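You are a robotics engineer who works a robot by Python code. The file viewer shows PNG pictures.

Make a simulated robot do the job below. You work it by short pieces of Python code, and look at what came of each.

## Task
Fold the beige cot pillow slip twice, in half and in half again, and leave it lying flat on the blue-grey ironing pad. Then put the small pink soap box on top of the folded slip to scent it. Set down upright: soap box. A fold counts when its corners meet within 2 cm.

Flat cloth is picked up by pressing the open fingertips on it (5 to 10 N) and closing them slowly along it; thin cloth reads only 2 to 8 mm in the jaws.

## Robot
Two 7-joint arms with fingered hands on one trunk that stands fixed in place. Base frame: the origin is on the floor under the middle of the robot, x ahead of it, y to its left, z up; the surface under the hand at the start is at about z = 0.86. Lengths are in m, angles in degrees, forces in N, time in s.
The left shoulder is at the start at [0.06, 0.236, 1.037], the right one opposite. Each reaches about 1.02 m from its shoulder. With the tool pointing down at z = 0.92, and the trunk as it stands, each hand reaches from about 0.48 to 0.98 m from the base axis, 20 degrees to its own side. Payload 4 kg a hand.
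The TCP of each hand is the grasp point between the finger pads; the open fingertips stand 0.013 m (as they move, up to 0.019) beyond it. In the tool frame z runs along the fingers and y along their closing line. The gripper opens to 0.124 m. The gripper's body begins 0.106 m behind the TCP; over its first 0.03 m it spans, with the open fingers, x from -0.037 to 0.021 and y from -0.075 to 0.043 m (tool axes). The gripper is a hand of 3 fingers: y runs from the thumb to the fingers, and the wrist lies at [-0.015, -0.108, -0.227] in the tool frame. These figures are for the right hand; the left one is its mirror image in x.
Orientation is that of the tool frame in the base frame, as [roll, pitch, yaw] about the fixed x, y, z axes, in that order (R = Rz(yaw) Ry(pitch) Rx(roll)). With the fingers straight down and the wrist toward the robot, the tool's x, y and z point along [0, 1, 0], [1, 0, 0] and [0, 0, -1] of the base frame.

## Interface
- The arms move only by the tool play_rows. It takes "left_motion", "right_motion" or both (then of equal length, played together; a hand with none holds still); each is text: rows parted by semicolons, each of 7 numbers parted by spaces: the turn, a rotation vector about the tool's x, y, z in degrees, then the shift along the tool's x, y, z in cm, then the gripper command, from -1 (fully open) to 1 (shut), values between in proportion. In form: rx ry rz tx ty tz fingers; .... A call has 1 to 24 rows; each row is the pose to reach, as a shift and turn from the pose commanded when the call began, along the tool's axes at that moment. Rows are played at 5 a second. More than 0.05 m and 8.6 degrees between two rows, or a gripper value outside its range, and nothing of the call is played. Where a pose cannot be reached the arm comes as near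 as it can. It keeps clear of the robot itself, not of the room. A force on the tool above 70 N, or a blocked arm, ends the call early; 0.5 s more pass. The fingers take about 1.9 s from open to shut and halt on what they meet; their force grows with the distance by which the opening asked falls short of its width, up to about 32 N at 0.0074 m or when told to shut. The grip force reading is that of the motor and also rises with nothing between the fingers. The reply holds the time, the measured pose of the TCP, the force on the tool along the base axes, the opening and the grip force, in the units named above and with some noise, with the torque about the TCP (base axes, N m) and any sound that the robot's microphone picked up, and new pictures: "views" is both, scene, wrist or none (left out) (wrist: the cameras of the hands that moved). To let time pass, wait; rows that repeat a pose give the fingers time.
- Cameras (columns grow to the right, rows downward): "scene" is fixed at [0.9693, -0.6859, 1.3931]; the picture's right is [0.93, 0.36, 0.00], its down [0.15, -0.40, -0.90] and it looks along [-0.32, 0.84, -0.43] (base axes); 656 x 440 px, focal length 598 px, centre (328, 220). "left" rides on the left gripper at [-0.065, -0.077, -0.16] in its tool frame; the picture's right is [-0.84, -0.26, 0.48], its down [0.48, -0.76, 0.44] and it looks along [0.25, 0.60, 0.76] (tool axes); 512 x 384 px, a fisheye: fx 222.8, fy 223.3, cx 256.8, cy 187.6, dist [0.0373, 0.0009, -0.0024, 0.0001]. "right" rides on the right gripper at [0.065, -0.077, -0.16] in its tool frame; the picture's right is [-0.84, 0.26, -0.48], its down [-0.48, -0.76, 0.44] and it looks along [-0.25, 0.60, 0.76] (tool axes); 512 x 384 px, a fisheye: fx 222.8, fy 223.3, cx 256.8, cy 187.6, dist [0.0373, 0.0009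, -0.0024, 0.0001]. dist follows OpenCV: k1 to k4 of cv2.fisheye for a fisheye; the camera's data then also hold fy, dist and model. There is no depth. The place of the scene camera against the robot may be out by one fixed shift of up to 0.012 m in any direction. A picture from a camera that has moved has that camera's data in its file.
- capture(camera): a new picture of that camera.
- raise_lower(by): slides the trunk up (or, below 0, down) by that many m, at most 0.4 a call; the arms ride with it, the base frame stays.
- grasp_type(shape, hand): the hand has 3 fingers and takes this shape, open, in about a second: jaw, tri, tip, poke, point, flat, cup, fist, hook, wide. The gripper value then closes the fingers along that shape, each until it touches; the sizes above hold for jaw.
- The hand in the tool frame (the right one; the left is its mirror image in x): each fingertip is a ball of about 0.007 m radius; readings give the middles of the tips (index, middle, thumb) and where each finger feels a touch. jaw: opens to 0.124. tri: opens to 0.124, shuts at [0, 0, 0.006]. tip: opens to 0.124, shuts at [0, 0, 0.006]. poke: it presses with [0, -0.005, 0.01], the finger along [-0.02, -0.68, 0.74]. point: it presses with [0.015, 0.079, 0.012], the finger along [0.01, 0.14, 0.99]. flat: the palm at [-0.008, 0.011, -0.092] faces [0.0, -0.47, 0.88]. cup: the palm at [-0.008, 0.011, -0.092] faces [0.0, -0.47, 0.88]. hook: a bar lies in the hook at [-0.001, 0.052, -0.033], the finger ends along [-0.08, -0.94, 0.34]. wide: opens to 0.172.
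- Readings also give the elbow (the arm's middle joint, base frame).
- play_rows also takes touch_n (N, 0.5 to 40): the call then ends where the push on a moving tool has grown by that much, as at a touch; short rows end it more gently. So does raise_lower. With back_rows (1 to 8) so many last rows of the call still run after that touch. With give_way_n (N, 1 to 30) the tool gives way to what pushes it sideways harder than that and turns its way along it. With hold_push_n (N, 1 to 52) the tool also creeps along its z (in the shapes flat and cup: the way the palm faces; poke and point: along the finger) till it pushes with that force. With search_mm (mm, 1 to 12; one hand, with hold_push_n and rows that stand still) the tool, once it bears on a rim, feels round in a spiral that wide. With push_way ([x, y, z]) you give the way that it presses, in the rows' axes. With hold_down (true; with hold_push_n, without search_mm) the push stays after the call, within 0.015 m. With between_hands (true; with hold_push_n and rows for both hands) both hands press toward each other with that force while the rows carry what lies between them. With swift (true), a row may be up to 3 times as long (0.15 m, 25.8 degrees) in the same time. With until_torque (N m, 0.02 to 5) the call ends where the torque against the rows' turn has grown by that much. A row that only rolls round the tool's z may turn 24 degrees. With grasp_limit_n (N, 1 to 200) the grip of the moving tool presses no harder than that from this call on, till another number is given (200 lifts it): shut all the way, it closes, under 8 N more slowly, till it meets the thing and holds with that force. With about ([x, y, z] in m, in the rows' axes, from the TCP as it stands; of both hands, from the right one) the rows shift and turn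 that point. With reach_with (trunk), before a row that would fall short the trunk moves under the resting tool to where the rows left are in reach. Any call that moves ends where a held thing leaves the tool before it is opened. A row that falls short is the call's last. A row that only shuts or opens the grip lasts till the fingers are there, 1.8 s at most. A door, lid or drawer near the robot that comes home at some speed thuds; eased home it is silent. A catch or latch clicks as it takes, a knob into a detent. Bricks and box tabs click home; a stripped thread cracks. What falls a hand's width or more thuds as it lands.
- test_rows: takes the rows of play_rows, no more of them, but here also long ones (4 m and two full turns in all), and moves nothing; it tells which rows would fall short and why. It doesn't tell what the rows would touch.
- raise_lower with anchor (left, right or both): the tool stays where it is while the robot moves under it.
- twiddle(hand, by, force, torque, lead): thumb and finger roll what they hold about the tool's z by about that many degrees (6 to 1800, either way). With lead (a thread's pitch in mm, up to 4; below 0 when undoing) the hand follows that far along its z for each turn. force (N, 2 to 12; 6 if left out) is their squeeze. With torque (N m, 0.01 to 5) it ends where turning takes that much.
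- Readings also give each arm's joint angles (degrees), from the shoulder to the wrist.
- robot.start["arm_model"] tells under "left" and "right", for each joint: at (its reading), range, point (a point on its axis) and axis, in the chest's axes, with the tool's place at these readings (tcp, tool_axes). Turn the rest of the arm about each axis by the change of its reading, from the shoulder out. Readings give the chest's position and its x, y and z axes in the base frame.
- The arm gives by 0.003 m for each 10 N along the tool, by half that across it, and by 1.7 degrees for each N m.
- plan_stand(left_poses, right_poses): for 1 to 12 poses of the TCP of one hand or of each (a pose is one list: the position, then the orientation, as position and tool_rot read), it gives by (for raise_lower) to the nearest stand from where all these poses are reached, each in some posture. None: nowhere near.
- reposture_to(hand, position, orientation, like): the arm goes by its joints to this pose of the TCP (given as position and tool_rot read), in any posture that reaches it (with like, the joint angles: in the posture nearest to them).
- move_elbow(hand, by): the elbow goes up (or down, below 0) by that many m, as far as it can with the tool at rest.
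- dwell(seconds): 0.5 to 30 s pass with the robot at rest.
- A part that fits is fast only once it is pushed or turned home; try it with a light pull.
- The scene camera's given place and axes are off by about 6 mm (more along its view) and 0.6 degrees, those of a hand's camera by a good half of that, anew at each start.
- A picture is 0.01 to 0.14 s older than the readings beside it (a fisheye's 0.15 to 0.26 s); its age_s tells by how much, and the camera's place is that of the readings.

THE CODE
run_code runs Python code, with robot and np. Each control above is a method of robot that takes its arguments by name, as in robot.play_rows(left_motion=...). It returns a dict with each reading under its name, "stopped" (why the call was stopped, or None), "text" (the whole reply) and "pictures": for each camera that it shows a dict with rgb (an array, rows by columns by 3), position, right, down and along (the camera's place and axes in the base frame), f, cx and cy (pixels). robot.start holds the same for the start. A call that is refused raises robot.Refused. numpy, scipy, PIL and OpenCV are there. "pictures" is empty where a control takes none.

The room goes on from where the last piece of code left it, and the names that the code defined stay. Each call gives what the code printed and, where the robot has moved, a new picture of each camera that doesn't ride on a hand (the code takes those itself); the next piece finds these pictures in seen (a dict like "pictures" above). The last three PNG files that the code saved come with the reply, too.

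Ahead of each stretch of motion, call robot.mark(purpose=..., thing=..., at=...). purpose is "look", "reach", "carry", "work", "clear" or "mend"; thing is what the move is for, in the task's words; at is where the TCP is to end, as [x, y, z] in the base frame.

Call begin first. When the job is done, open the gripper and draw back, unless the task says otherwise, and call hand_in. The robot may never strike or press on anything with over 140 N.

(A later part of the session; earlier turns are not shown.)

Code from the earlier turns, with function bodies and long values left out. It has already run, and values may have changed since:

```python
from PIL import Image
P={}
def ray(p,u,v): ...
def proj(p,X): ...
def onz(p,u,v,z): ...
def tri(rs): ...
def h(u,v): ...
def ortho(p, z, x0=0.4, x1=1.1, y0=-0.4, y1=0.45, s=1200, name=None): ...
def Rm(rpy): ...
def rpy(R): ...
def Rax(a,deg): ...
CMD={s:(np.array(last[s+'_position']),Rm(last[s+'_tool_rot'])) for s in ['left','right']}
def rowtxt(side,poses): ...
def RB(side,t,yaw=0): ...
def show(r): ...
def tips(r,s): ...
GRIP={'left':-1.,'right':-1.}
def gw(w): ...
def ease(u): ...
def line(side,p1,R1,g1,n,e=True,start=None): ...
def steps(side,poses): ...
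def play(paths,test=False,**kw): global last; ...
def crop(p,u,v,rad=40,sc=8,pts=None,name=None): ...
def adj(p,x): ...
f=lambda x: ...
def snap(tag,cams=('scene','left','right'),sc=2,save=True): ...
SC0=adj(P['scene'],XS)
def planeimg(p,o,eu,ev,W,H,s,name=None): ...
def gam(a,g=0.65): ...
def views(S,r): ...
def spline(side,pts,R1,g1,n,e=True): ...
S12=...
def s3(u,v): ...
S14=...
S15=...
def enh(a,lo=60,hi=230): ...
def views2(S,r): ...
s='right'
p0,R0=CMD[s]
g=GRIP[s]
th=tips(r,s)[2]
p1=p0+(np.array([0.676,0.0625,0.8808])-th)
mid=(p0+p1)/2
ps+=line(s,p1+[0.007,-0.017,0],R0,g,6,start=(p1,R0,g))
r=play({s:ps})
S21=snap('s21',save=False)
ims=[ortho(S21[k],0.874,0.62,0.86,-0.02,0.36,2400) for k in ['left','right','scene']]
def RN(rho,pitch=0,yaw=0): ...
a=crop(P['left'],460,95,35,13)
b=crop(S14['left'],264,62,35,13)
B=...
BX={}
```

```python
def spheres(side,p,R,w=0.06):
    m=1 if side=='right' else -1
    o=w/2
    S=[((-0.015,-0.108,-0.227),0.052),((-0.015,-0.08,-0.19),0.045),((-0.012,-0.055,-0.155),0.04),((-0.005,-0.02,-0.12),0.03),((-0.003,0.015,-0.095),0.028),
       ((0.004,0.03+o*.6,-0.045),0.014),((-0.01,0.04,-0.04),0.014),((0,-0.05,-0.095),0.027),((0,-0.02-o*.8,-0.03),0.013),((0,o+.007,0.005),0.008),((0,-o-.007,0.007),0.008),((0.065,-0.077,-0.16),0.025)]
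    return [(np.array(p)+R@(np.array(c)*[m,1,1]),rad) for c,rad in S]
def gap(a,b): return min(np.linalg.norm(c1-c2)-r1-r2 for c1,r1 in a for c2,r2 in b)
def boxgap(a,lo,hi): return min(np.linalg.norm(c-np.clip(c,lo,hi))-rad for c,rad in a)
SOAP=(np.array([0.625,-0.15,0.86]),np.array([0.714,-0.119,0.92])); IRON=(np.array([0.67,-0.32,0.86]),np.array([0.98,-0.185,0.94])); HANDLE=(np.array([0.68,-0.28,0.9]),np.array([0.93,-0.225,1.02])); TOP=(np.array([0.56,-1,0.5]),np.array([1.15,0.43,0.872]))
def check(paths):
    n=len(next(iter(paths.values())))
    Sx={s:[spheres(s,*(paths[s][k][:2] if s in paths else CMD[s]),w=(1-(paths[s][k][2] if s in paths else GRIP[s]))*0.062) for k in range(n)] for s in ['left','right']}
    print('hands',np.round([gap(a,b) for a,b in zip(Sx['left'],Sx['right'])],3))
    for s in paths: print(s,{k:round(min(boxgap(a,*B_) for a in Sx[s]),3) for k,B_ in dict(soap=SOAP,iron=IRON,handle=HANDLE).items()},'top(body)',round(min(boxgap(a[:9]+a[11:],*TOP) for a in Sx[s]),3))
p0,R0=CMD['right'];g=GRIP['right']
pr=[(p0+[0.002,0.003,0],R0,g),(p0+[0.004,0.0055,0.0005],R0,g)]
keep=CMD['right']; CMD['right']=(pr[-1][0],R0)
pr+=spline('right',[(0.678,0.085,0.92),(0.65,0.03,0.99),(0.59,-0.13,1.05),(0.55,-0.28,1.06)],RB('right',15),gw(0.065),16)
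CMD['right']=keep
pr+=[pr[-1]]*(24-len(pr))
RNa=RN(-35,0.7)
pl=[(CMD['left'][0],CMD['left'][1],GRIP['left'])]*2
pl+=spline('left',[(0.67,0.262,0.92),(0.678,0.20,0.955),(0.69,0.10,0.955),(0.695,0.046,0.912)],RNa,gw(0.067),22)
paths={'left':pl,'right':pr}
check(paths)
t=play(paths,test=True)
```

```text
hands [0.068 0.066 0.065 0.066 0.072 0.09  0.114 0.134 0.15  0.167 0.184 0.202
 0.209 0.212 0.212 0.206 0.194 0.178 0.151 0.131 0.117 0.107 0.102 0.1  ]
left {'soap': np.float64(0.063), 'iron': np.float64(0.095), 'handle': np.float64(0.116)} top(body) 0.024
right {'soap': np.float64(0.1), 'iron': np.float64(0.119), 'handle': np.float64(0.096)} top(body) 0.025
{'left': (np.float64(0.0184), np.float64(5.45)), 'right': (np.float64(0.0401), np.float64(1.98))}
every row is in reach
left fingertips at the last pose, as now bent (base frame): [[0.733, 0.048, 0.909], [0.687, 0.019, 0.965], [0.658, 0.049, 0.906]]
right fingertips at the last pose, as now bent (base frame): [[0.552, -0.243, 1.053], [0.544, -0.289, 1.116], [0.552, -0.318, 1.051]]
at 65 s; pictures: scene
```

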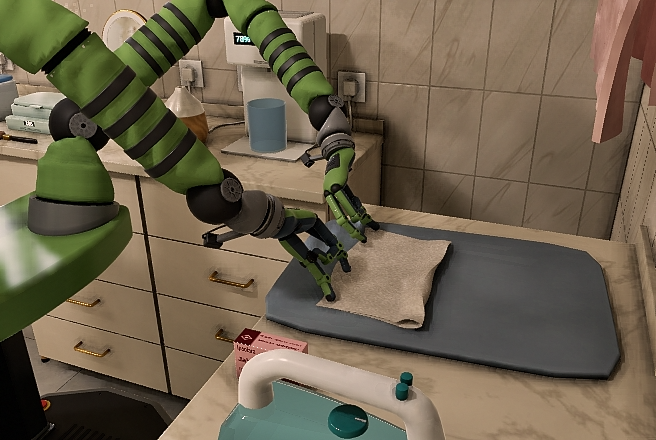

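```python
robot.mark(purpose='reach',thing='beige cot pillow slip, both corners at its right end',at=[0.695,0.046,0.884])
r=play(paths); show(r)
print(tips(r,'left').round(4))
S22=snap('s22')
```

```text
t 71.0 stopped None
left [0.6947, 0.0457, 0.9117] [178.9, -35.2, 90.7] F [-0.2, -0.3, 1.3] w 0.0646 g 0.1
    tips [[0.0, 0.0401, 0.0052], [0.0095, -0.0076, -0.0583], [-0.0012, -0.0396, 0.0059]] q [-7.3, 58.2, 36.5, 87.5, 78.0, -84.0, -112.9] elb [0.4079, 0.234, 1.2354]
right [0.5513, -0.2805, 1.0561] [179.9, 15.2, 179.6] F [0.6, 0.4, -0.8] w 0.0647 g 0.0
    tips [[-0.0001, 0.0386, 0.0045], [-0.0082, -0.0089, -0.0573], [0.0009, -0.0404, 0.0069]] q [-32.5, 9.8, -44.9, 105.8, -149.3, -61.5, 57.8] elb [0.1559, -0.3412, 1.4091]
[[0.7349 0.0487 0.9081]
 [0.6863 0.0198 0.9647]
 [0.6552 0.0481 0.9056]]
at 71 s; pictures: scene, s22_scene.png, s22_left.png, s22_right.png
```

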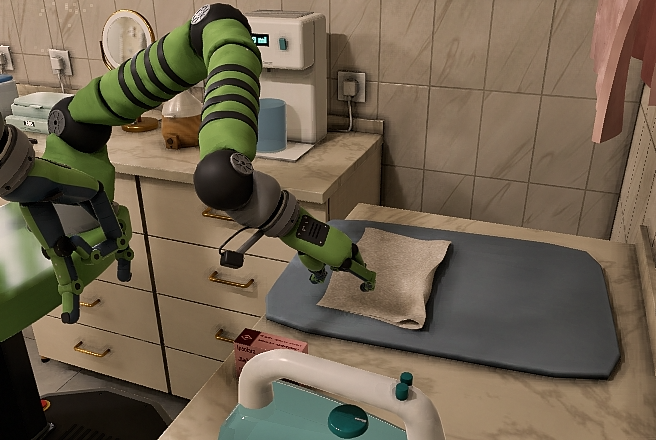

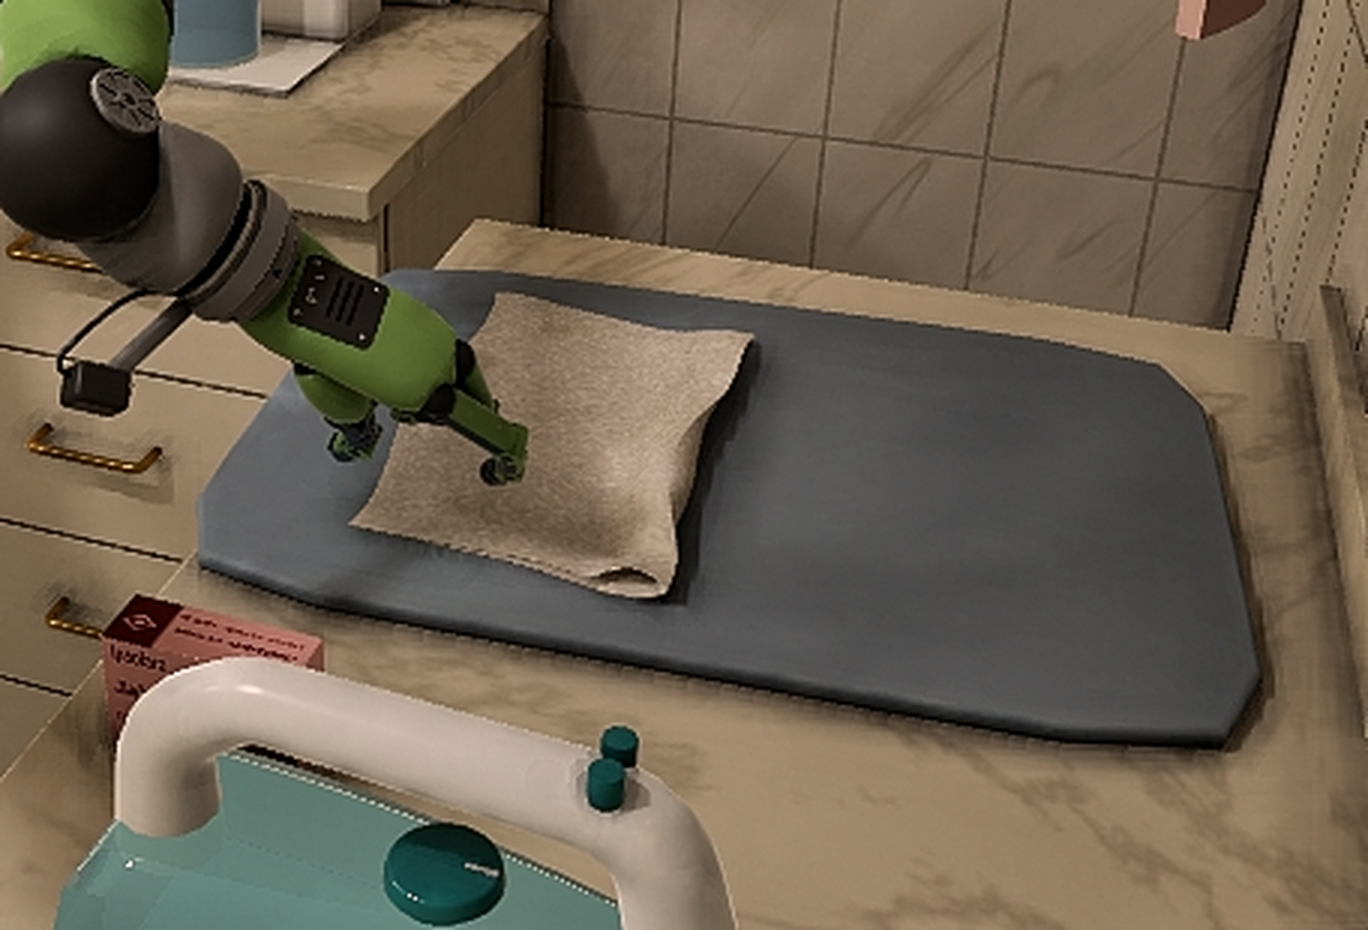

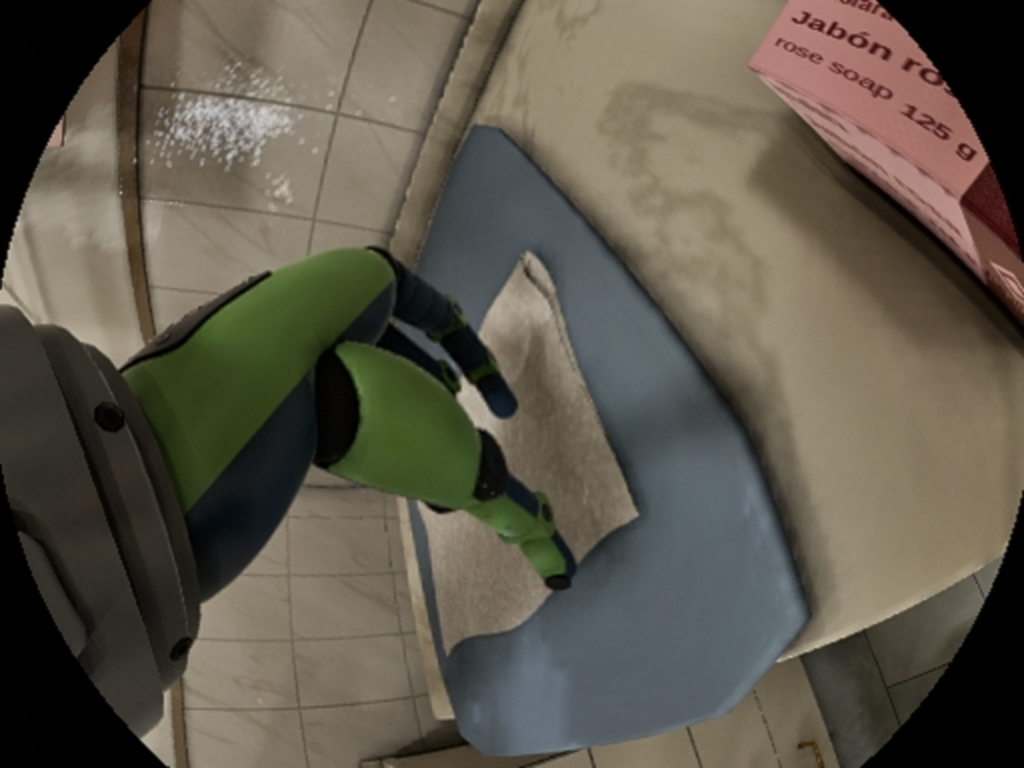

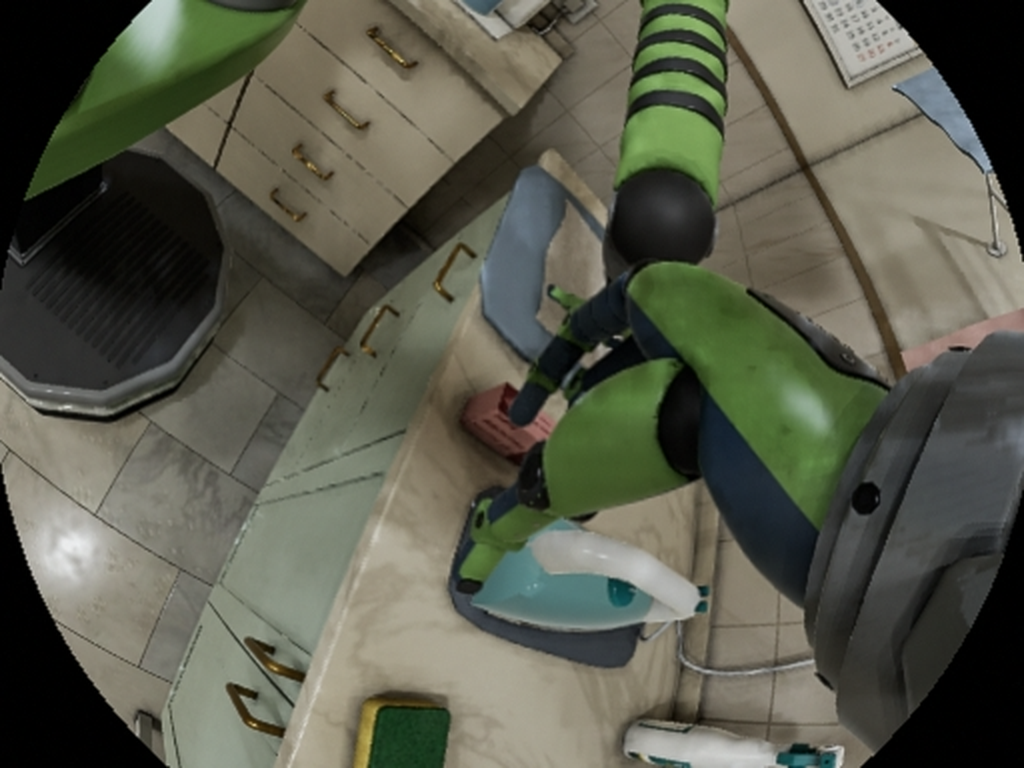

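```python
ims=[ortho(S22[k],0.874,0.62,0.86,-0.02,0.36,2600) for k in ['left','scene']]
Image.fromarray(gam(np.vstack(ims),0.8)).save('a.png')
Image.fromarray(enh(crop(S22['left'],300,250,45,11),30,200)).save('b.png')
a=enh(crop(S22['scene'],330,300,25,16),40,200);b=enh(crop(S22['scene'],378,235,25,16),40,200)
Image.fromarray(np.hstack([a,b])).save('c.png')
```

```text
at 71 s; pictures: a.png, b.png, c.png
```

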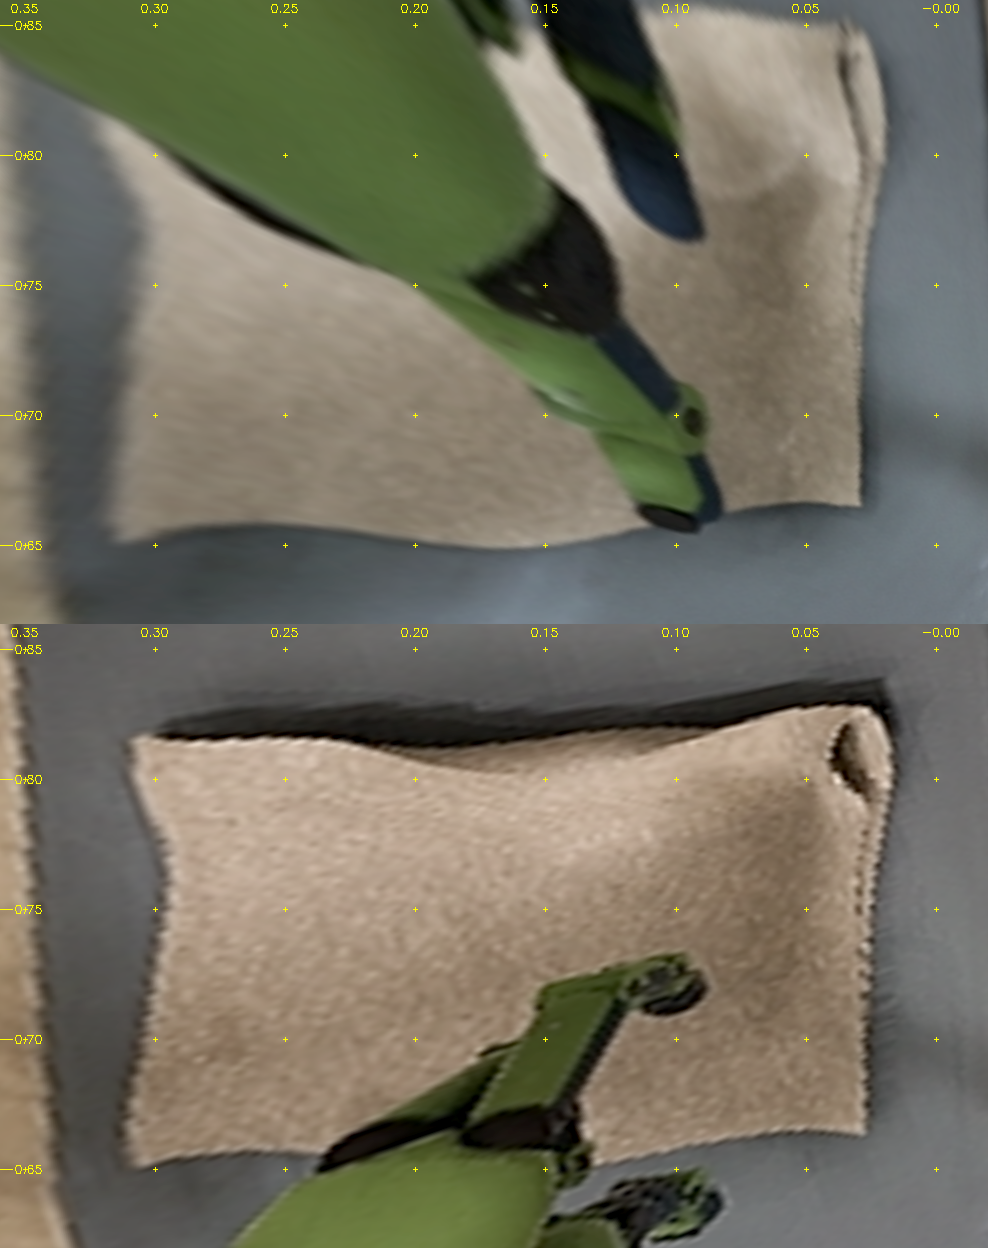

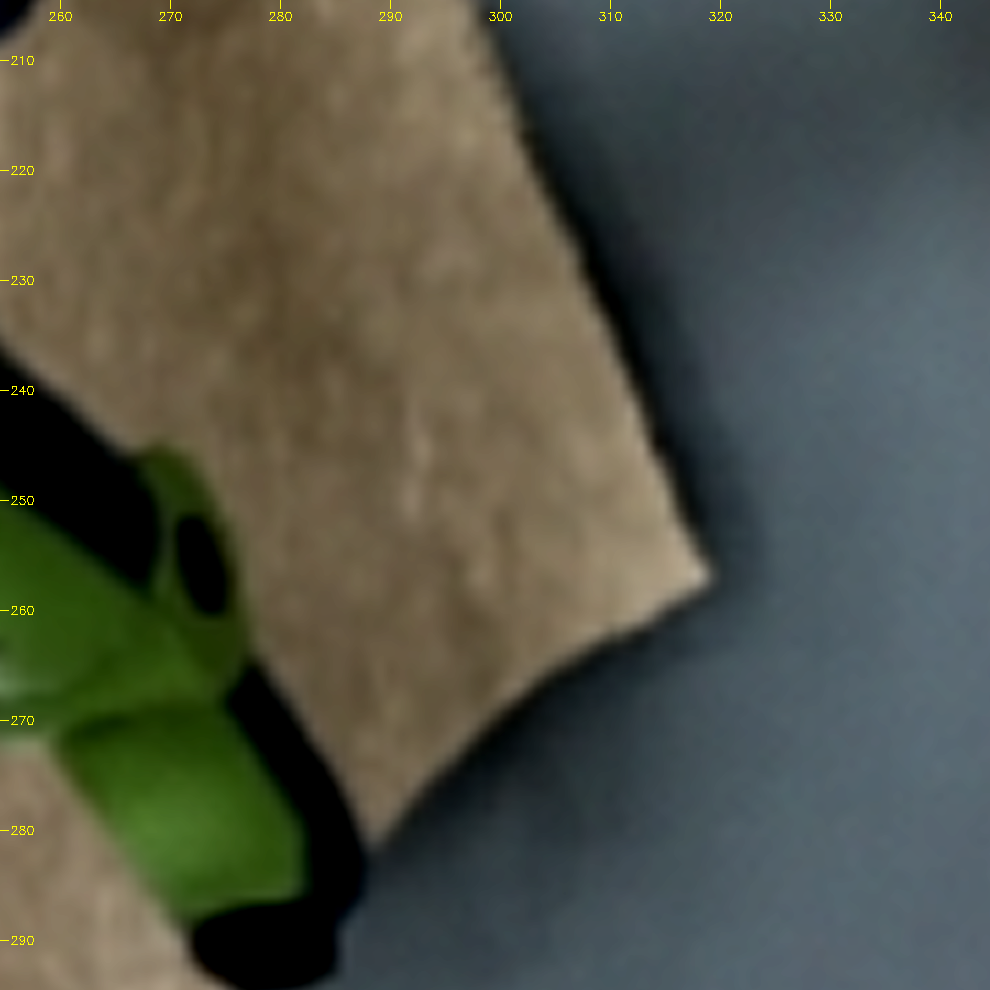

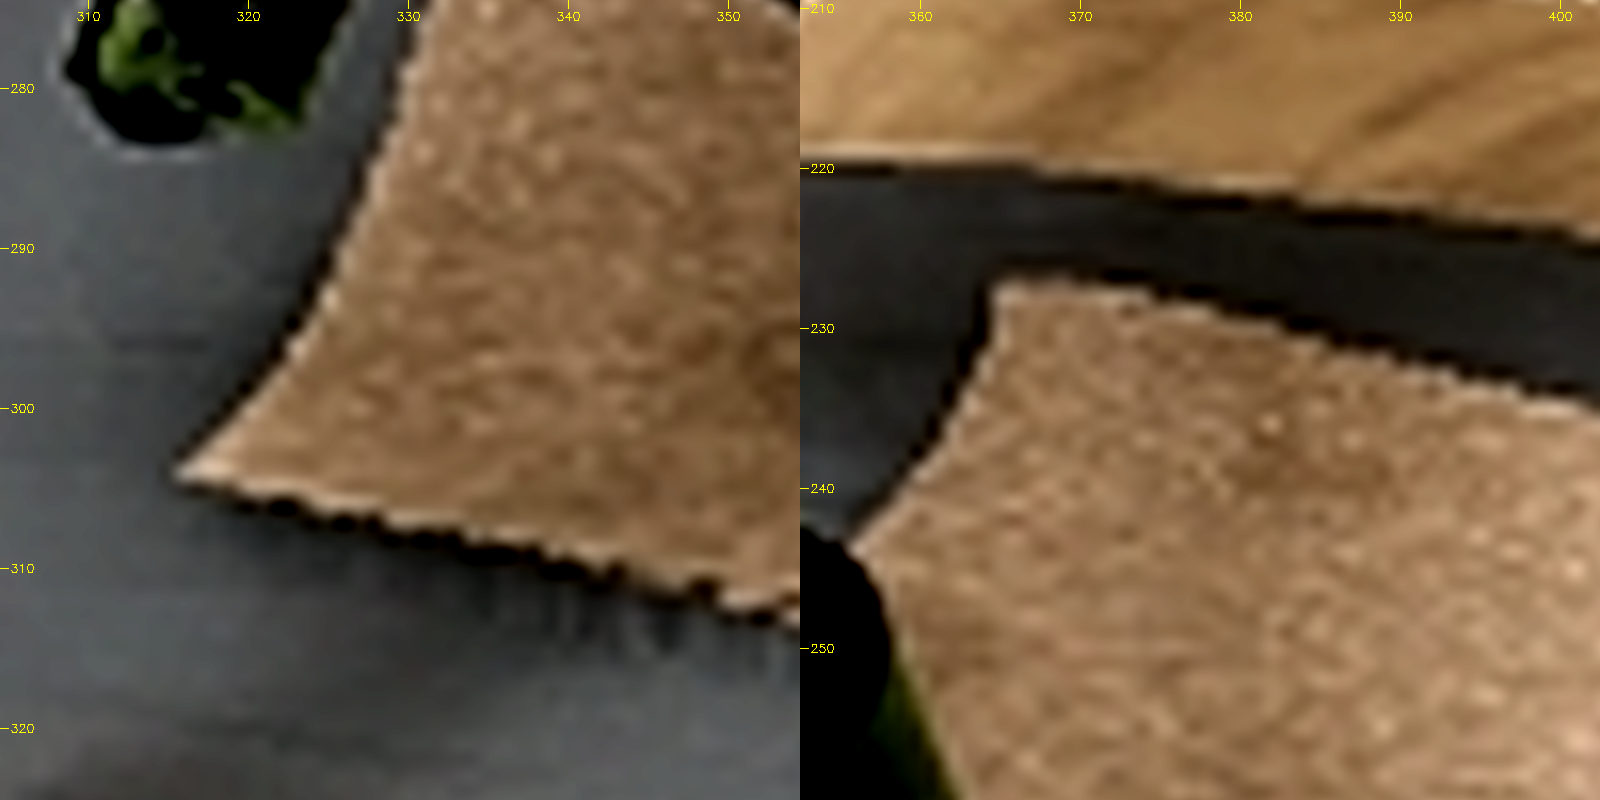

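```python
s='left'; g=GRIP[s]; p0,R0=CMD[s]
ps=line(s,(0.695,0.0485,0.8885),R0,g,5,e=False)
for z in np.arange(0.887,0.8815,-0.0013): ps.append((np.array([0.695,0.0485,z]),R0,g))
r=play({s:ps},touch_n=3); print(r['text']); print(tips(r,s).round(4))
CMD[s]=(CMD[s][0],R0)
robot.mark(purpose='work',thing='beige cot pillow slip: pinch up both layers at the corner',at=[0.725,0.0485,0.884])
def close_to(s,w0,w1,n,shift,push,pre=3):
    p0,R0=CMD[s]; ps=[(p0,R0,gw(w0))]*pre
    for k in range(1,n+1):
        u=k/n; ps.append((p0+np.array(shift)*u,R0,gw(w0+(w1-w0)*u)))
    r=play({s:ps},hold_push_n=push); CMD[s]=(CMD[s][0],R0); return r
def viewL(S,r):
    TP=tips(r,'left')
    a=gam(crop(S['left'],270,235,75,6,TP),0.8); b=gam(crop(S['scene'],380,275,75,6,TP),0.8)
    Image.fromarray(np.hstack([a,b])).save('a.png')
S23=snap('s23',('scene','left'),save=False); viewL(S23,r)
```

```text
time_s: 73.8
left_position: [0.6959, 0.0469, 0.8844]
left_tool_rot: [178.9, -35.2, 90.7]
left_contact_force: [0.3, -0.2, 1.7]
left_torque: [-0.01, -0.01, 0.01]
left_width: 0.0654
left_grasp_force: 0.1
left_shape: tip
left_fingertips: [[0.0, 0.0401, 0.0052], [0.0095, -0.0076, -0.0583], [-0.0003, -0.0414, 0.0058]]
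left_touch: [-, -, [-0.0039, -0.0411, 0.0117]]
left_joint angles: [-7.1, 60.1, 35.0, 88.3, 76.5, -82.8, -110.5]
left_elbow: [0.4167, 0.2305, 1.2215]
right_position: [0.5513, -0.2806, 1.056]
right_tool_rot: [179.9, 15.2, 179.6]
right_contact_force: [-0.2, 0.0, -0.5]
right_torque: [-0.01, 0.0, -0.02]
right_width: 0.0647
right_grasp_force: 0.1
right_shape: tip
right_fingertips: [[-0.0001, 0.0386, 0.0045], [-0.0082, -0.0089, -0.0573], [0.0009, -0.0404, 0.0069]]
right_joint angles: [-32.4, 9.8, -44.9, 105.8, -149.3, -61.5, 57.7]
right_elbow: [0.1559, -0.3412, 1.4091]
left joints allow a turn about the tool's z of: [50.0, -100.0]
trunk travel left (down, up): [-0.401, 0.189]
chest position: [0.0035, -0.0014, 1.0375]
chest axes: [[1.0, 0.0, -0.0021], [0.0, 1.0, 0.0008], [0.0021, -0.0008, 1.0]]
stopped in row 10 (left hand): the force on the tool changed by as much as was asked; the commanded pose now lies on the row's line, as far along as the tool got
[[0.7361 0.0499 0.8808]
 [0.6875 0.021  0.9374]
 [0.6546 0.05   0.8788]]
at 74 s; pictures: scene, a.png
```

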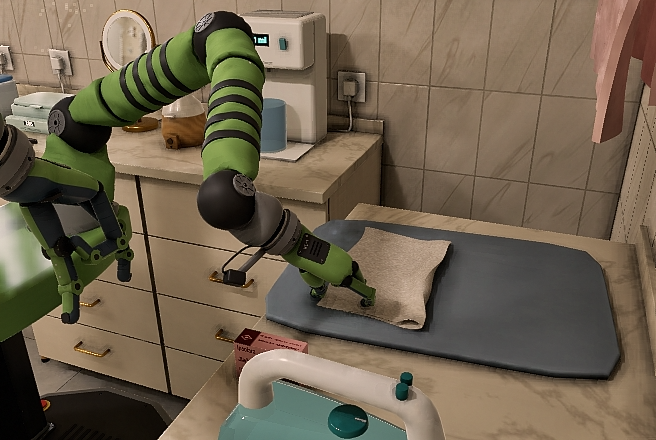

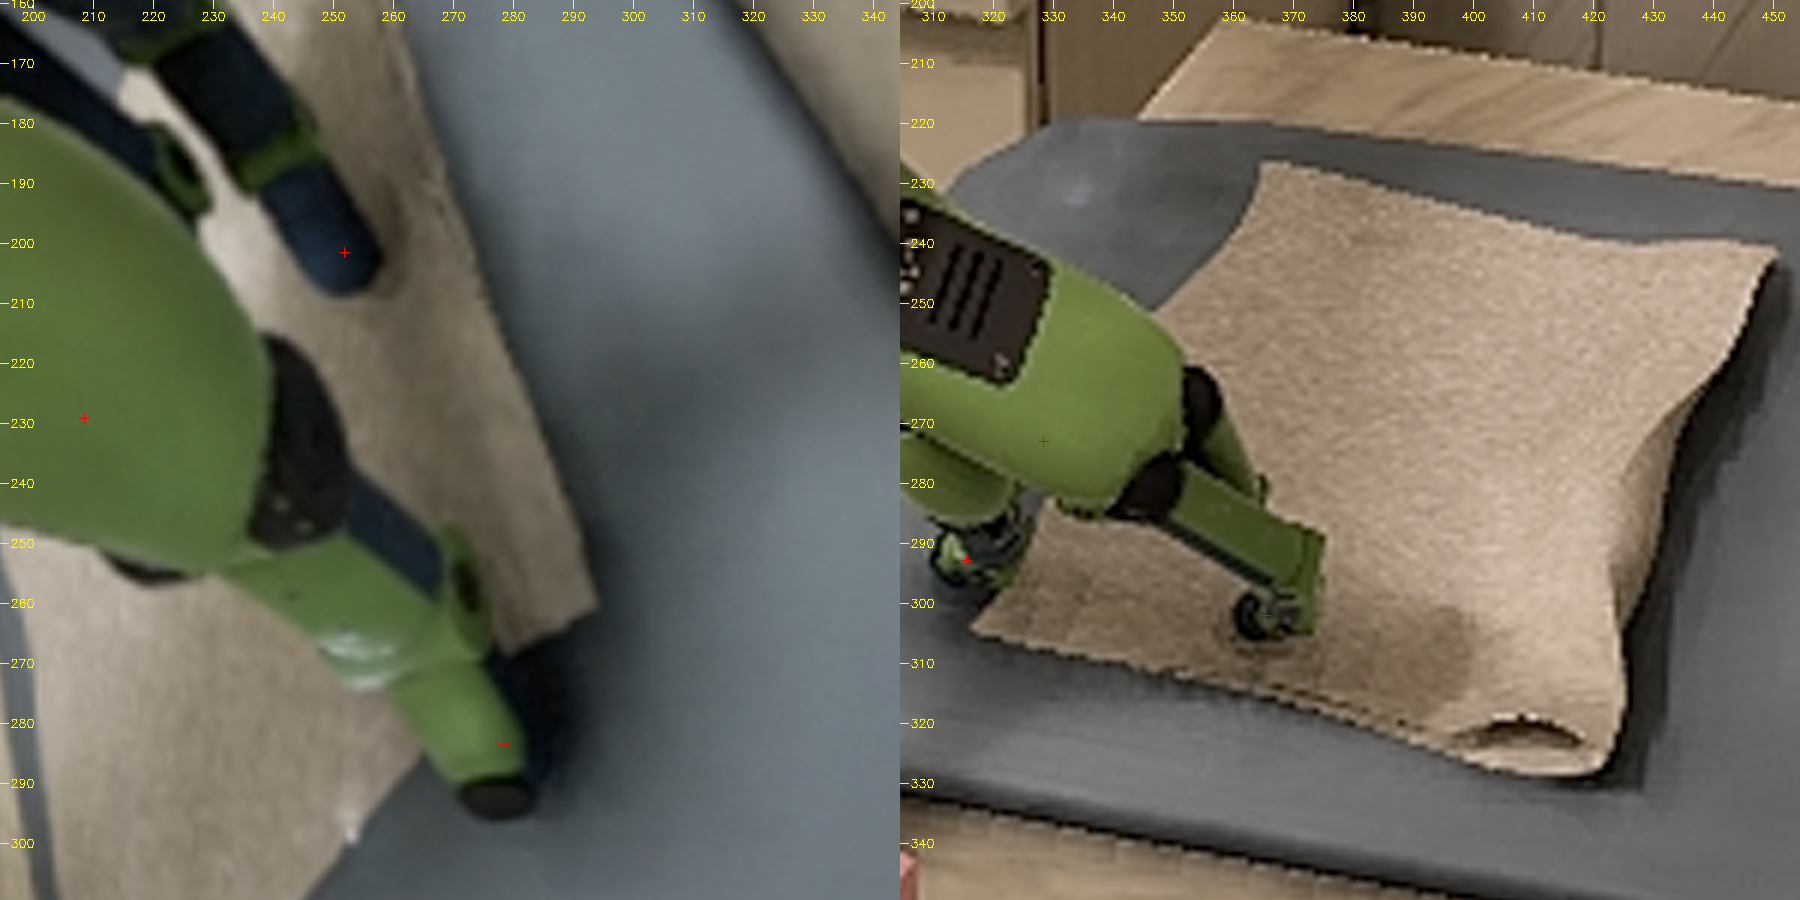

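```python
r=close_to('left',0.0654,0.033,7,(0.0205,0,0),5.0,pre=2); print(r['text']); print(tips(r,'left').round(4))
S24=snap('s24',('scene','left'),save=False); viewL(S24,r)
```

```text
time_s: 76.2
left_position: [0.7149, 0.0465, 0.8836]
left_tool_rot: [179.2, -35.2, 90.4]
left_contact_force: [-4.2, -0.7, 6.4]
left_torque: [0.0, 0.13, 0.0]
left_width: 0.0253
left_grasp_force: 6.1
left_shape: tip
left_fingertips: [[-0.0018, 0.0087, 0.0012], [0.0096, -0.0041, -0.0636], [0.001, -0.0203, 0.0081]]
left_touch: [-, -, [-0.0038, -0.0197, 0.0129]]
left_joint angles: [-7.4, 61.5, 34.5, 84.0, 76.5, -81.6, -113.5]
left_elbow: [0.4205, 0.2261, 1.2121]
right_position: [0.551, -0.2807, 1.0562]
right_tool_rot: [179.8, 15.3, 179.7]
right_contact_force: [0.2, -1.0, -0.2]
right_torque: [0.0, 0.01, -0.02]
right_width: 0.0647
right_grasp_force: 0.1
right_shape: tip
right_fingertips: [[-0.0001, 0.0386, 0.0045], [-0.0082, -0.0089, -0.0573], [0.0009, -0.0404, 0.0069]]
right_joint angles: [-32.4, 9.9, -44.9, 105.7, -149.2, -61.6, 57.7]
right_elbow: [0.1559, -0.3412, 1.4091]
left joints allow a turn about the tool's z of: [50.0, -90.0]
trunk travel left (down, up): [-0.401, 0.189]
chest position: [0.0025, -0.0011, 1.0379]
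chest axes: [[1.0, -0.0001, -0.0017], [0.0001, 1.0, 0.0008], [0.0017, -0.0008, 1.0]]
[[0.7236 0.0457 0.8817]
 [0.7101 0.0177 0.9411]
 [0.6947 0.052  0.8773]]
at 77 s; pictures: scene, a.png
```

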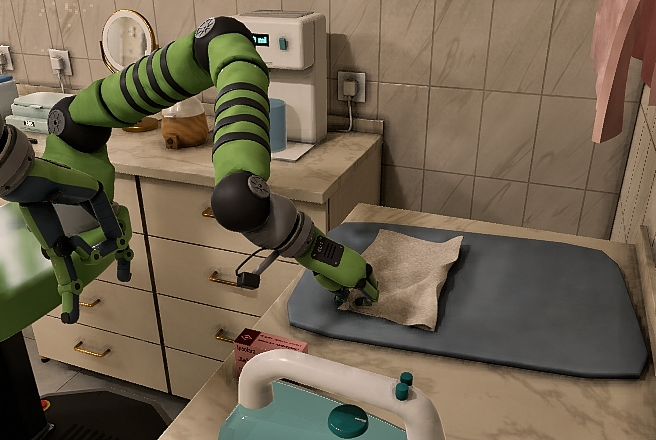

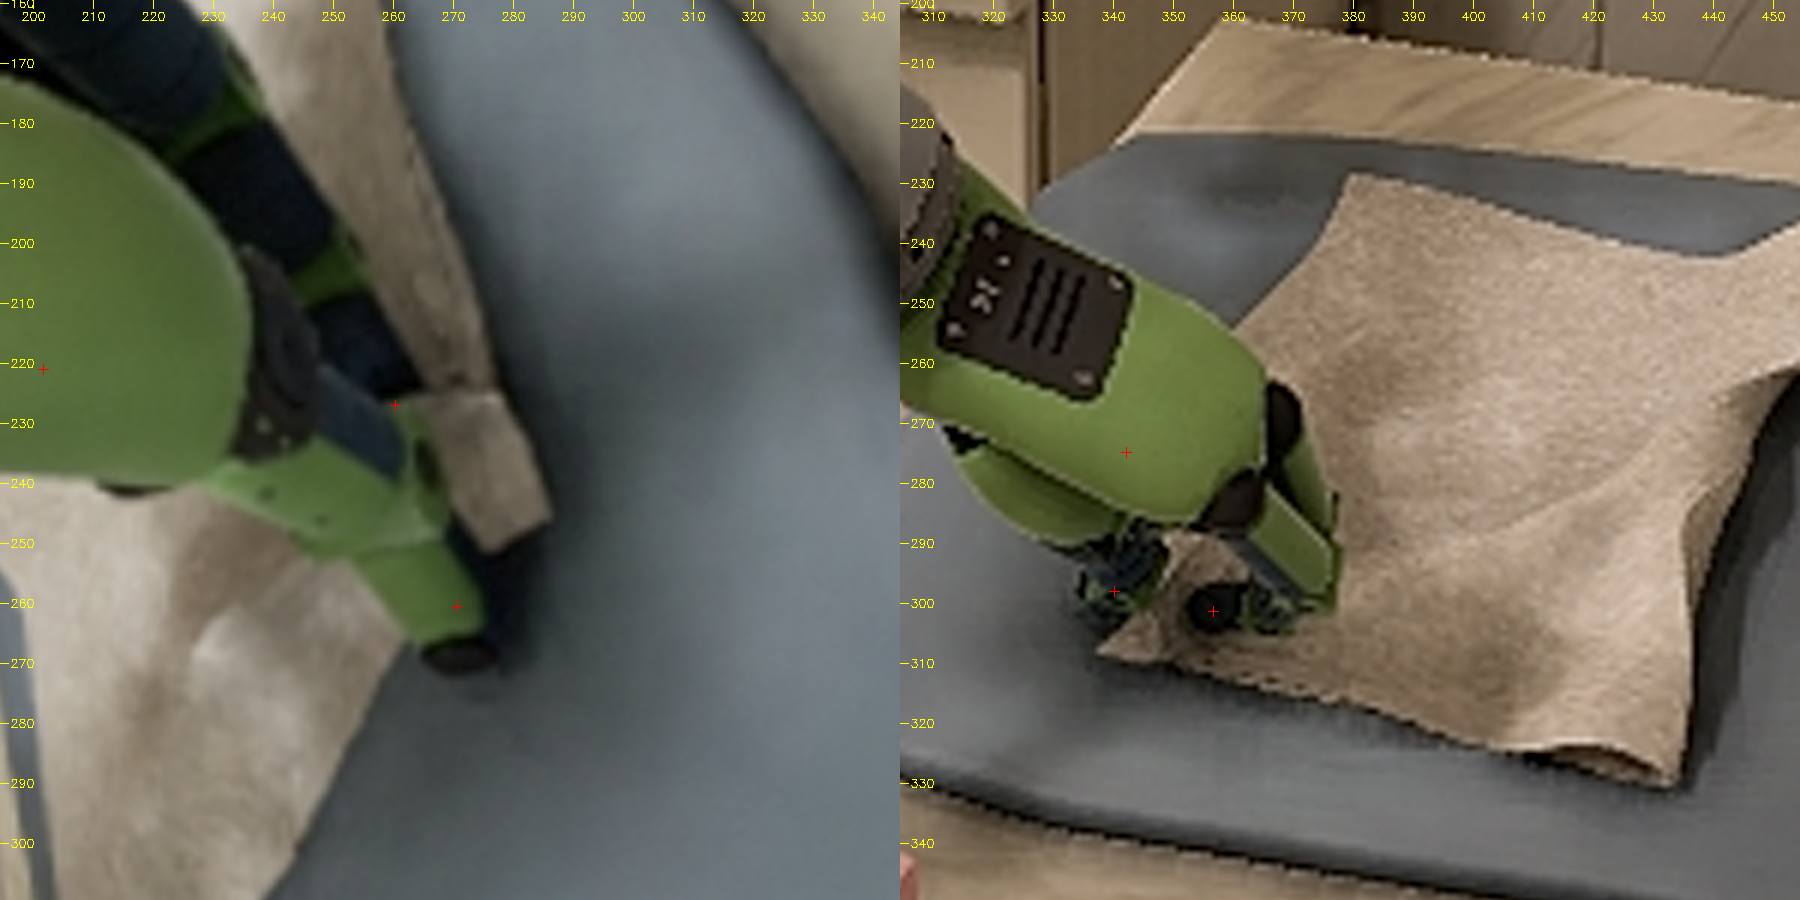

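```python
a=ortho(S24['scene'],0.872,0.54,1.14,-0.08,0.42,1700); b=ortho(S23['scene'],0.872,0.54,1.14,-0.08,0.42,1700)
Image.fromarray(gam(np.hstack([b,a]),0.8)).save('a.png')
Image.fromarray(enh(crop(S24['scene'],358,300,30,16),10,190)).save('b.png')
Image.fromarray(S24['left']['rgb']).resize((1536,1152),Image.LANCZOS).save('c.png')
```

```text
at 77 s; pictures: a.png, b.png, c.png
```

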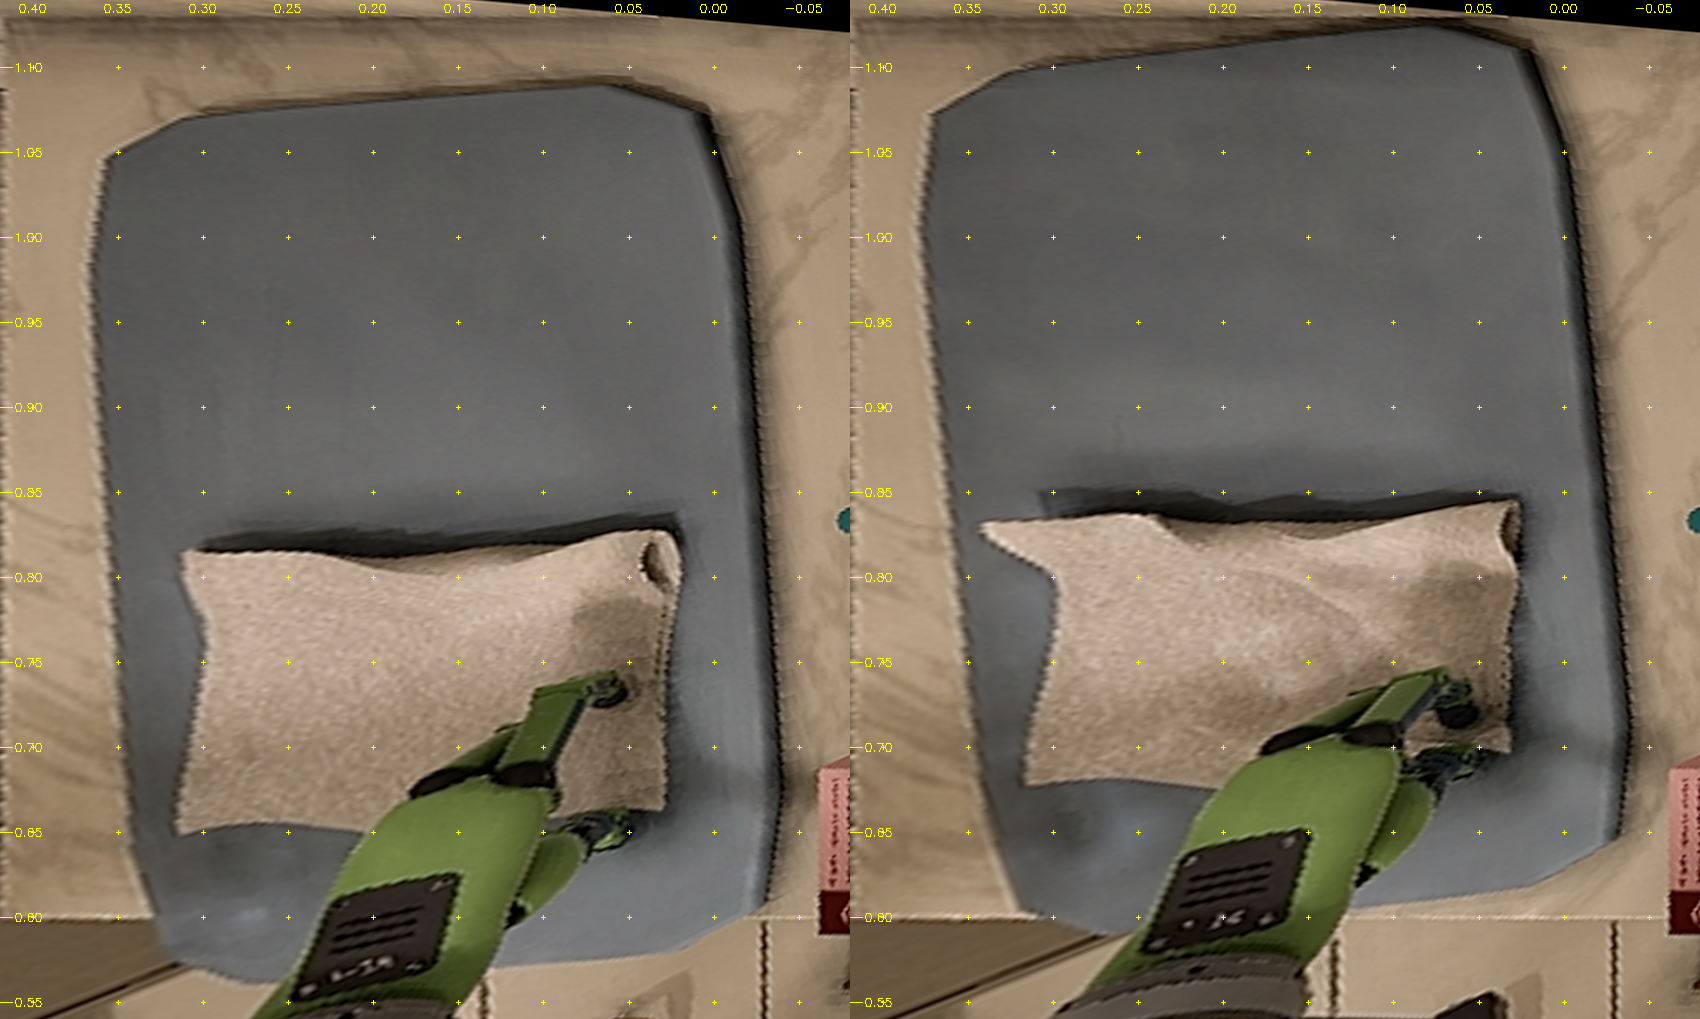

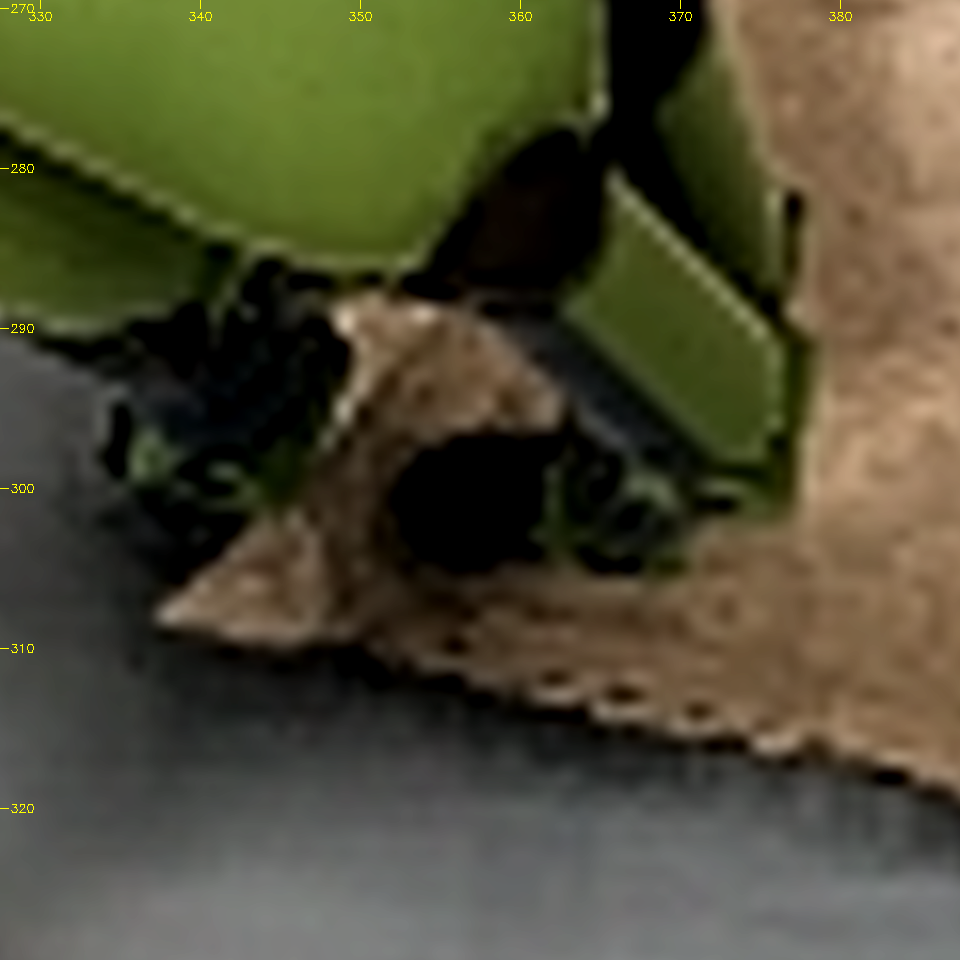

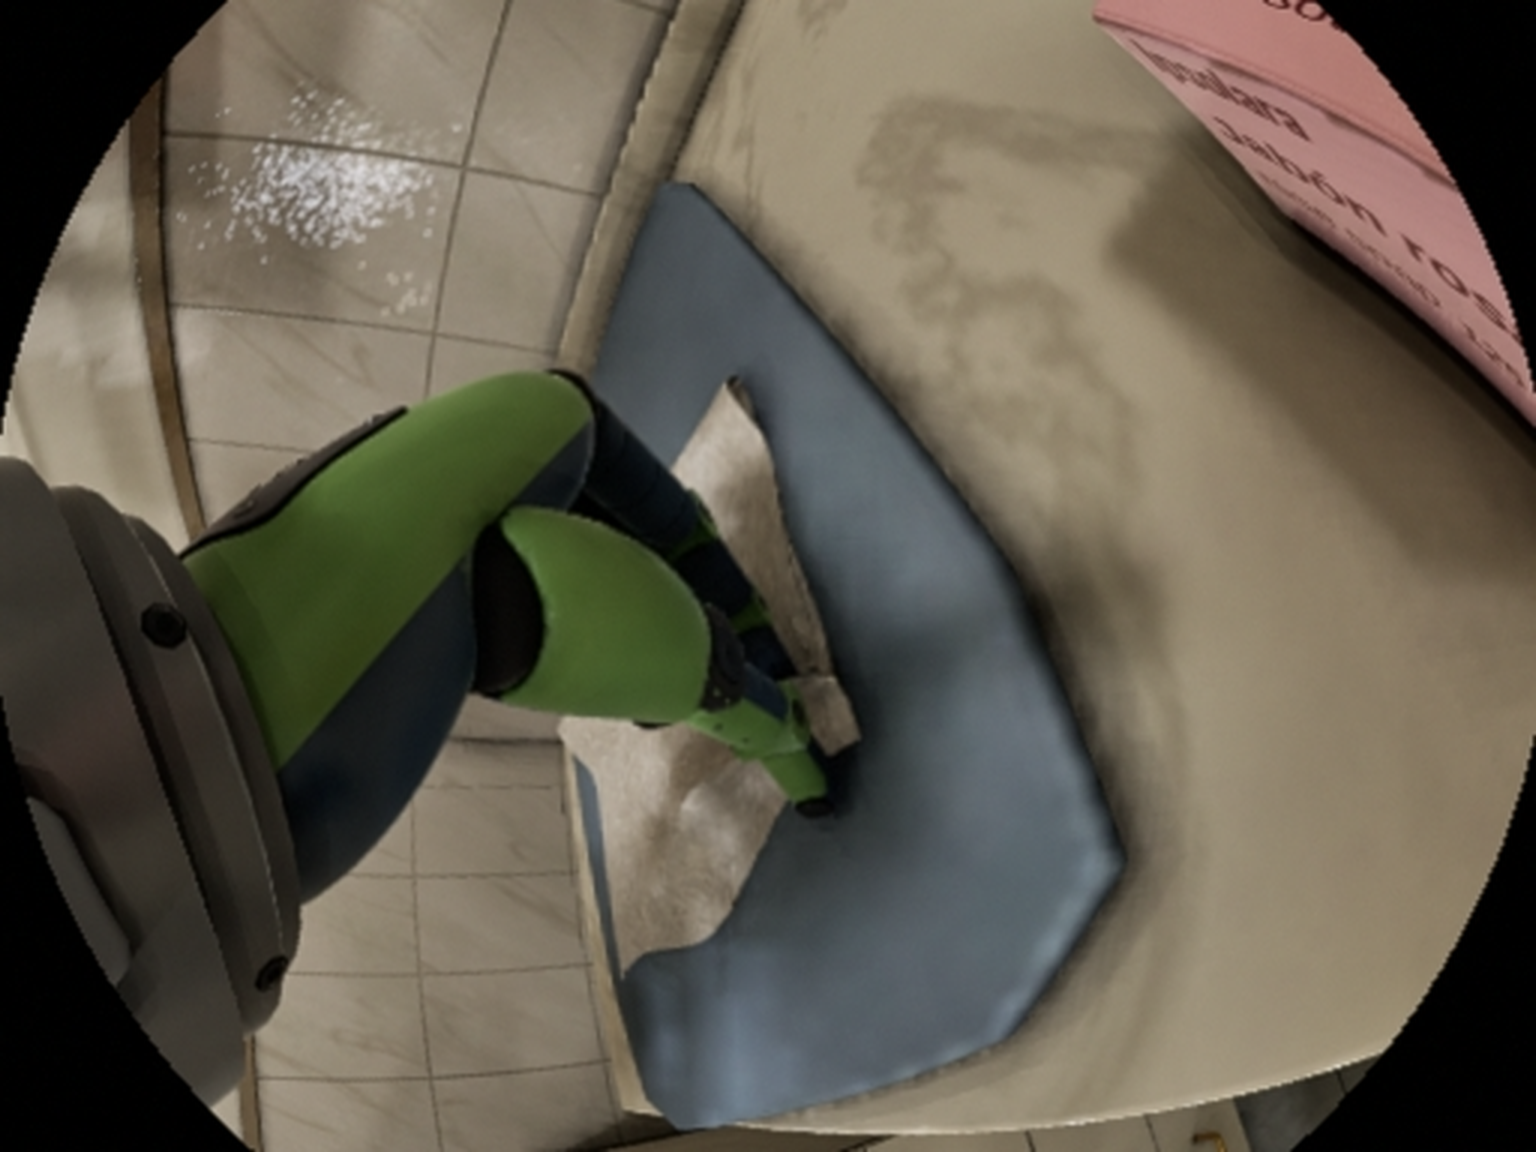

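```python
S25=snap('s25',save=False)
S=S25
print('corner',tri([ray(S['left'],286.5,246),ray(S['scene'],337,308.3)]))
for uv in [(345,310),(348,309),(350,310),(347,303)]:
    print('crest?',uv,tri([ray(S['left'],278,225),ray(S['scene'],*uv)]))
print('tip',tri([ray(S['left'],244.5,125.5),ray(S['scene'],433.5,330)]))
print('tip before',tri([ray(S22['left'],264,125),ray(S22['scene'],422,327)]))
def stack(cam,n=6):
    ims=[robot.capture(camera=cam)['pictures'][cam]['rgb'].astype(float) for _ in range(n)]
    p=dict(S[cam]); p['rgb']=np.mean(ims,0).astype(np.uint8); return p
sc=stack('scene'); lf=stack('left')
a=planeimg(sc,(0.68,0.03,0.91),(1,0,0),(0,0,-1),1500,400,8000)
b=planeimg(lf,(0.68,0.03,0.91),(1,0,0),(0,0,-1),1500,400,8000)
Image.fromarray(np.vstack([a,b])).save('a.png')
Image.fromarray(enh(crop(sc,400,280,72,7),10,220)).save('b.png')
Image.fromarray(gam(crop(S['right'],285,140,60,8),0.8)).save('c.png')
```

```text
corner (array([0.69731873, 0.031057  , 0.87281677]), [np.float64(0.0004191539622637406), np.float64(0.0004191539622636842)])
crest? (345, 310) (array([0.71269937, 0.02444007, 0.87835651]), [np.float64(0.001056016342882301), np.float64(0.0010560163428822258)])
crest? (348, 309) (array([0.71535961, 0.02930456, 0.87617451]), [np.float64(0.000264728691926226), np.float64(0.0002647286919260338)])
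crest? (350, 310) (array([0.71750678, 0.03255325, 0.87320427]), [np.float64(4.09464470239266e-05), np.float64(4.094644702376804e-05)])
crest? (347, 303) (array([0.71311278, 0.02763171, 0.88267353]), [np.float64(0.004328704740118826), np.float64(0.00432870474011881)])
tip (array([0.84599668, 0.02461438, 0.87598815]), [np.float64(0.0007638851318630683), np.float64(0.0007638851318632867)])
tip before (array([0.83066232, 0.01790214, 0.88156398]), [np.float64(0.0006357816505474337), np.float64(0.0006357816505474184)])
at 77 s; pictures: a.png, b.png, c.png
```

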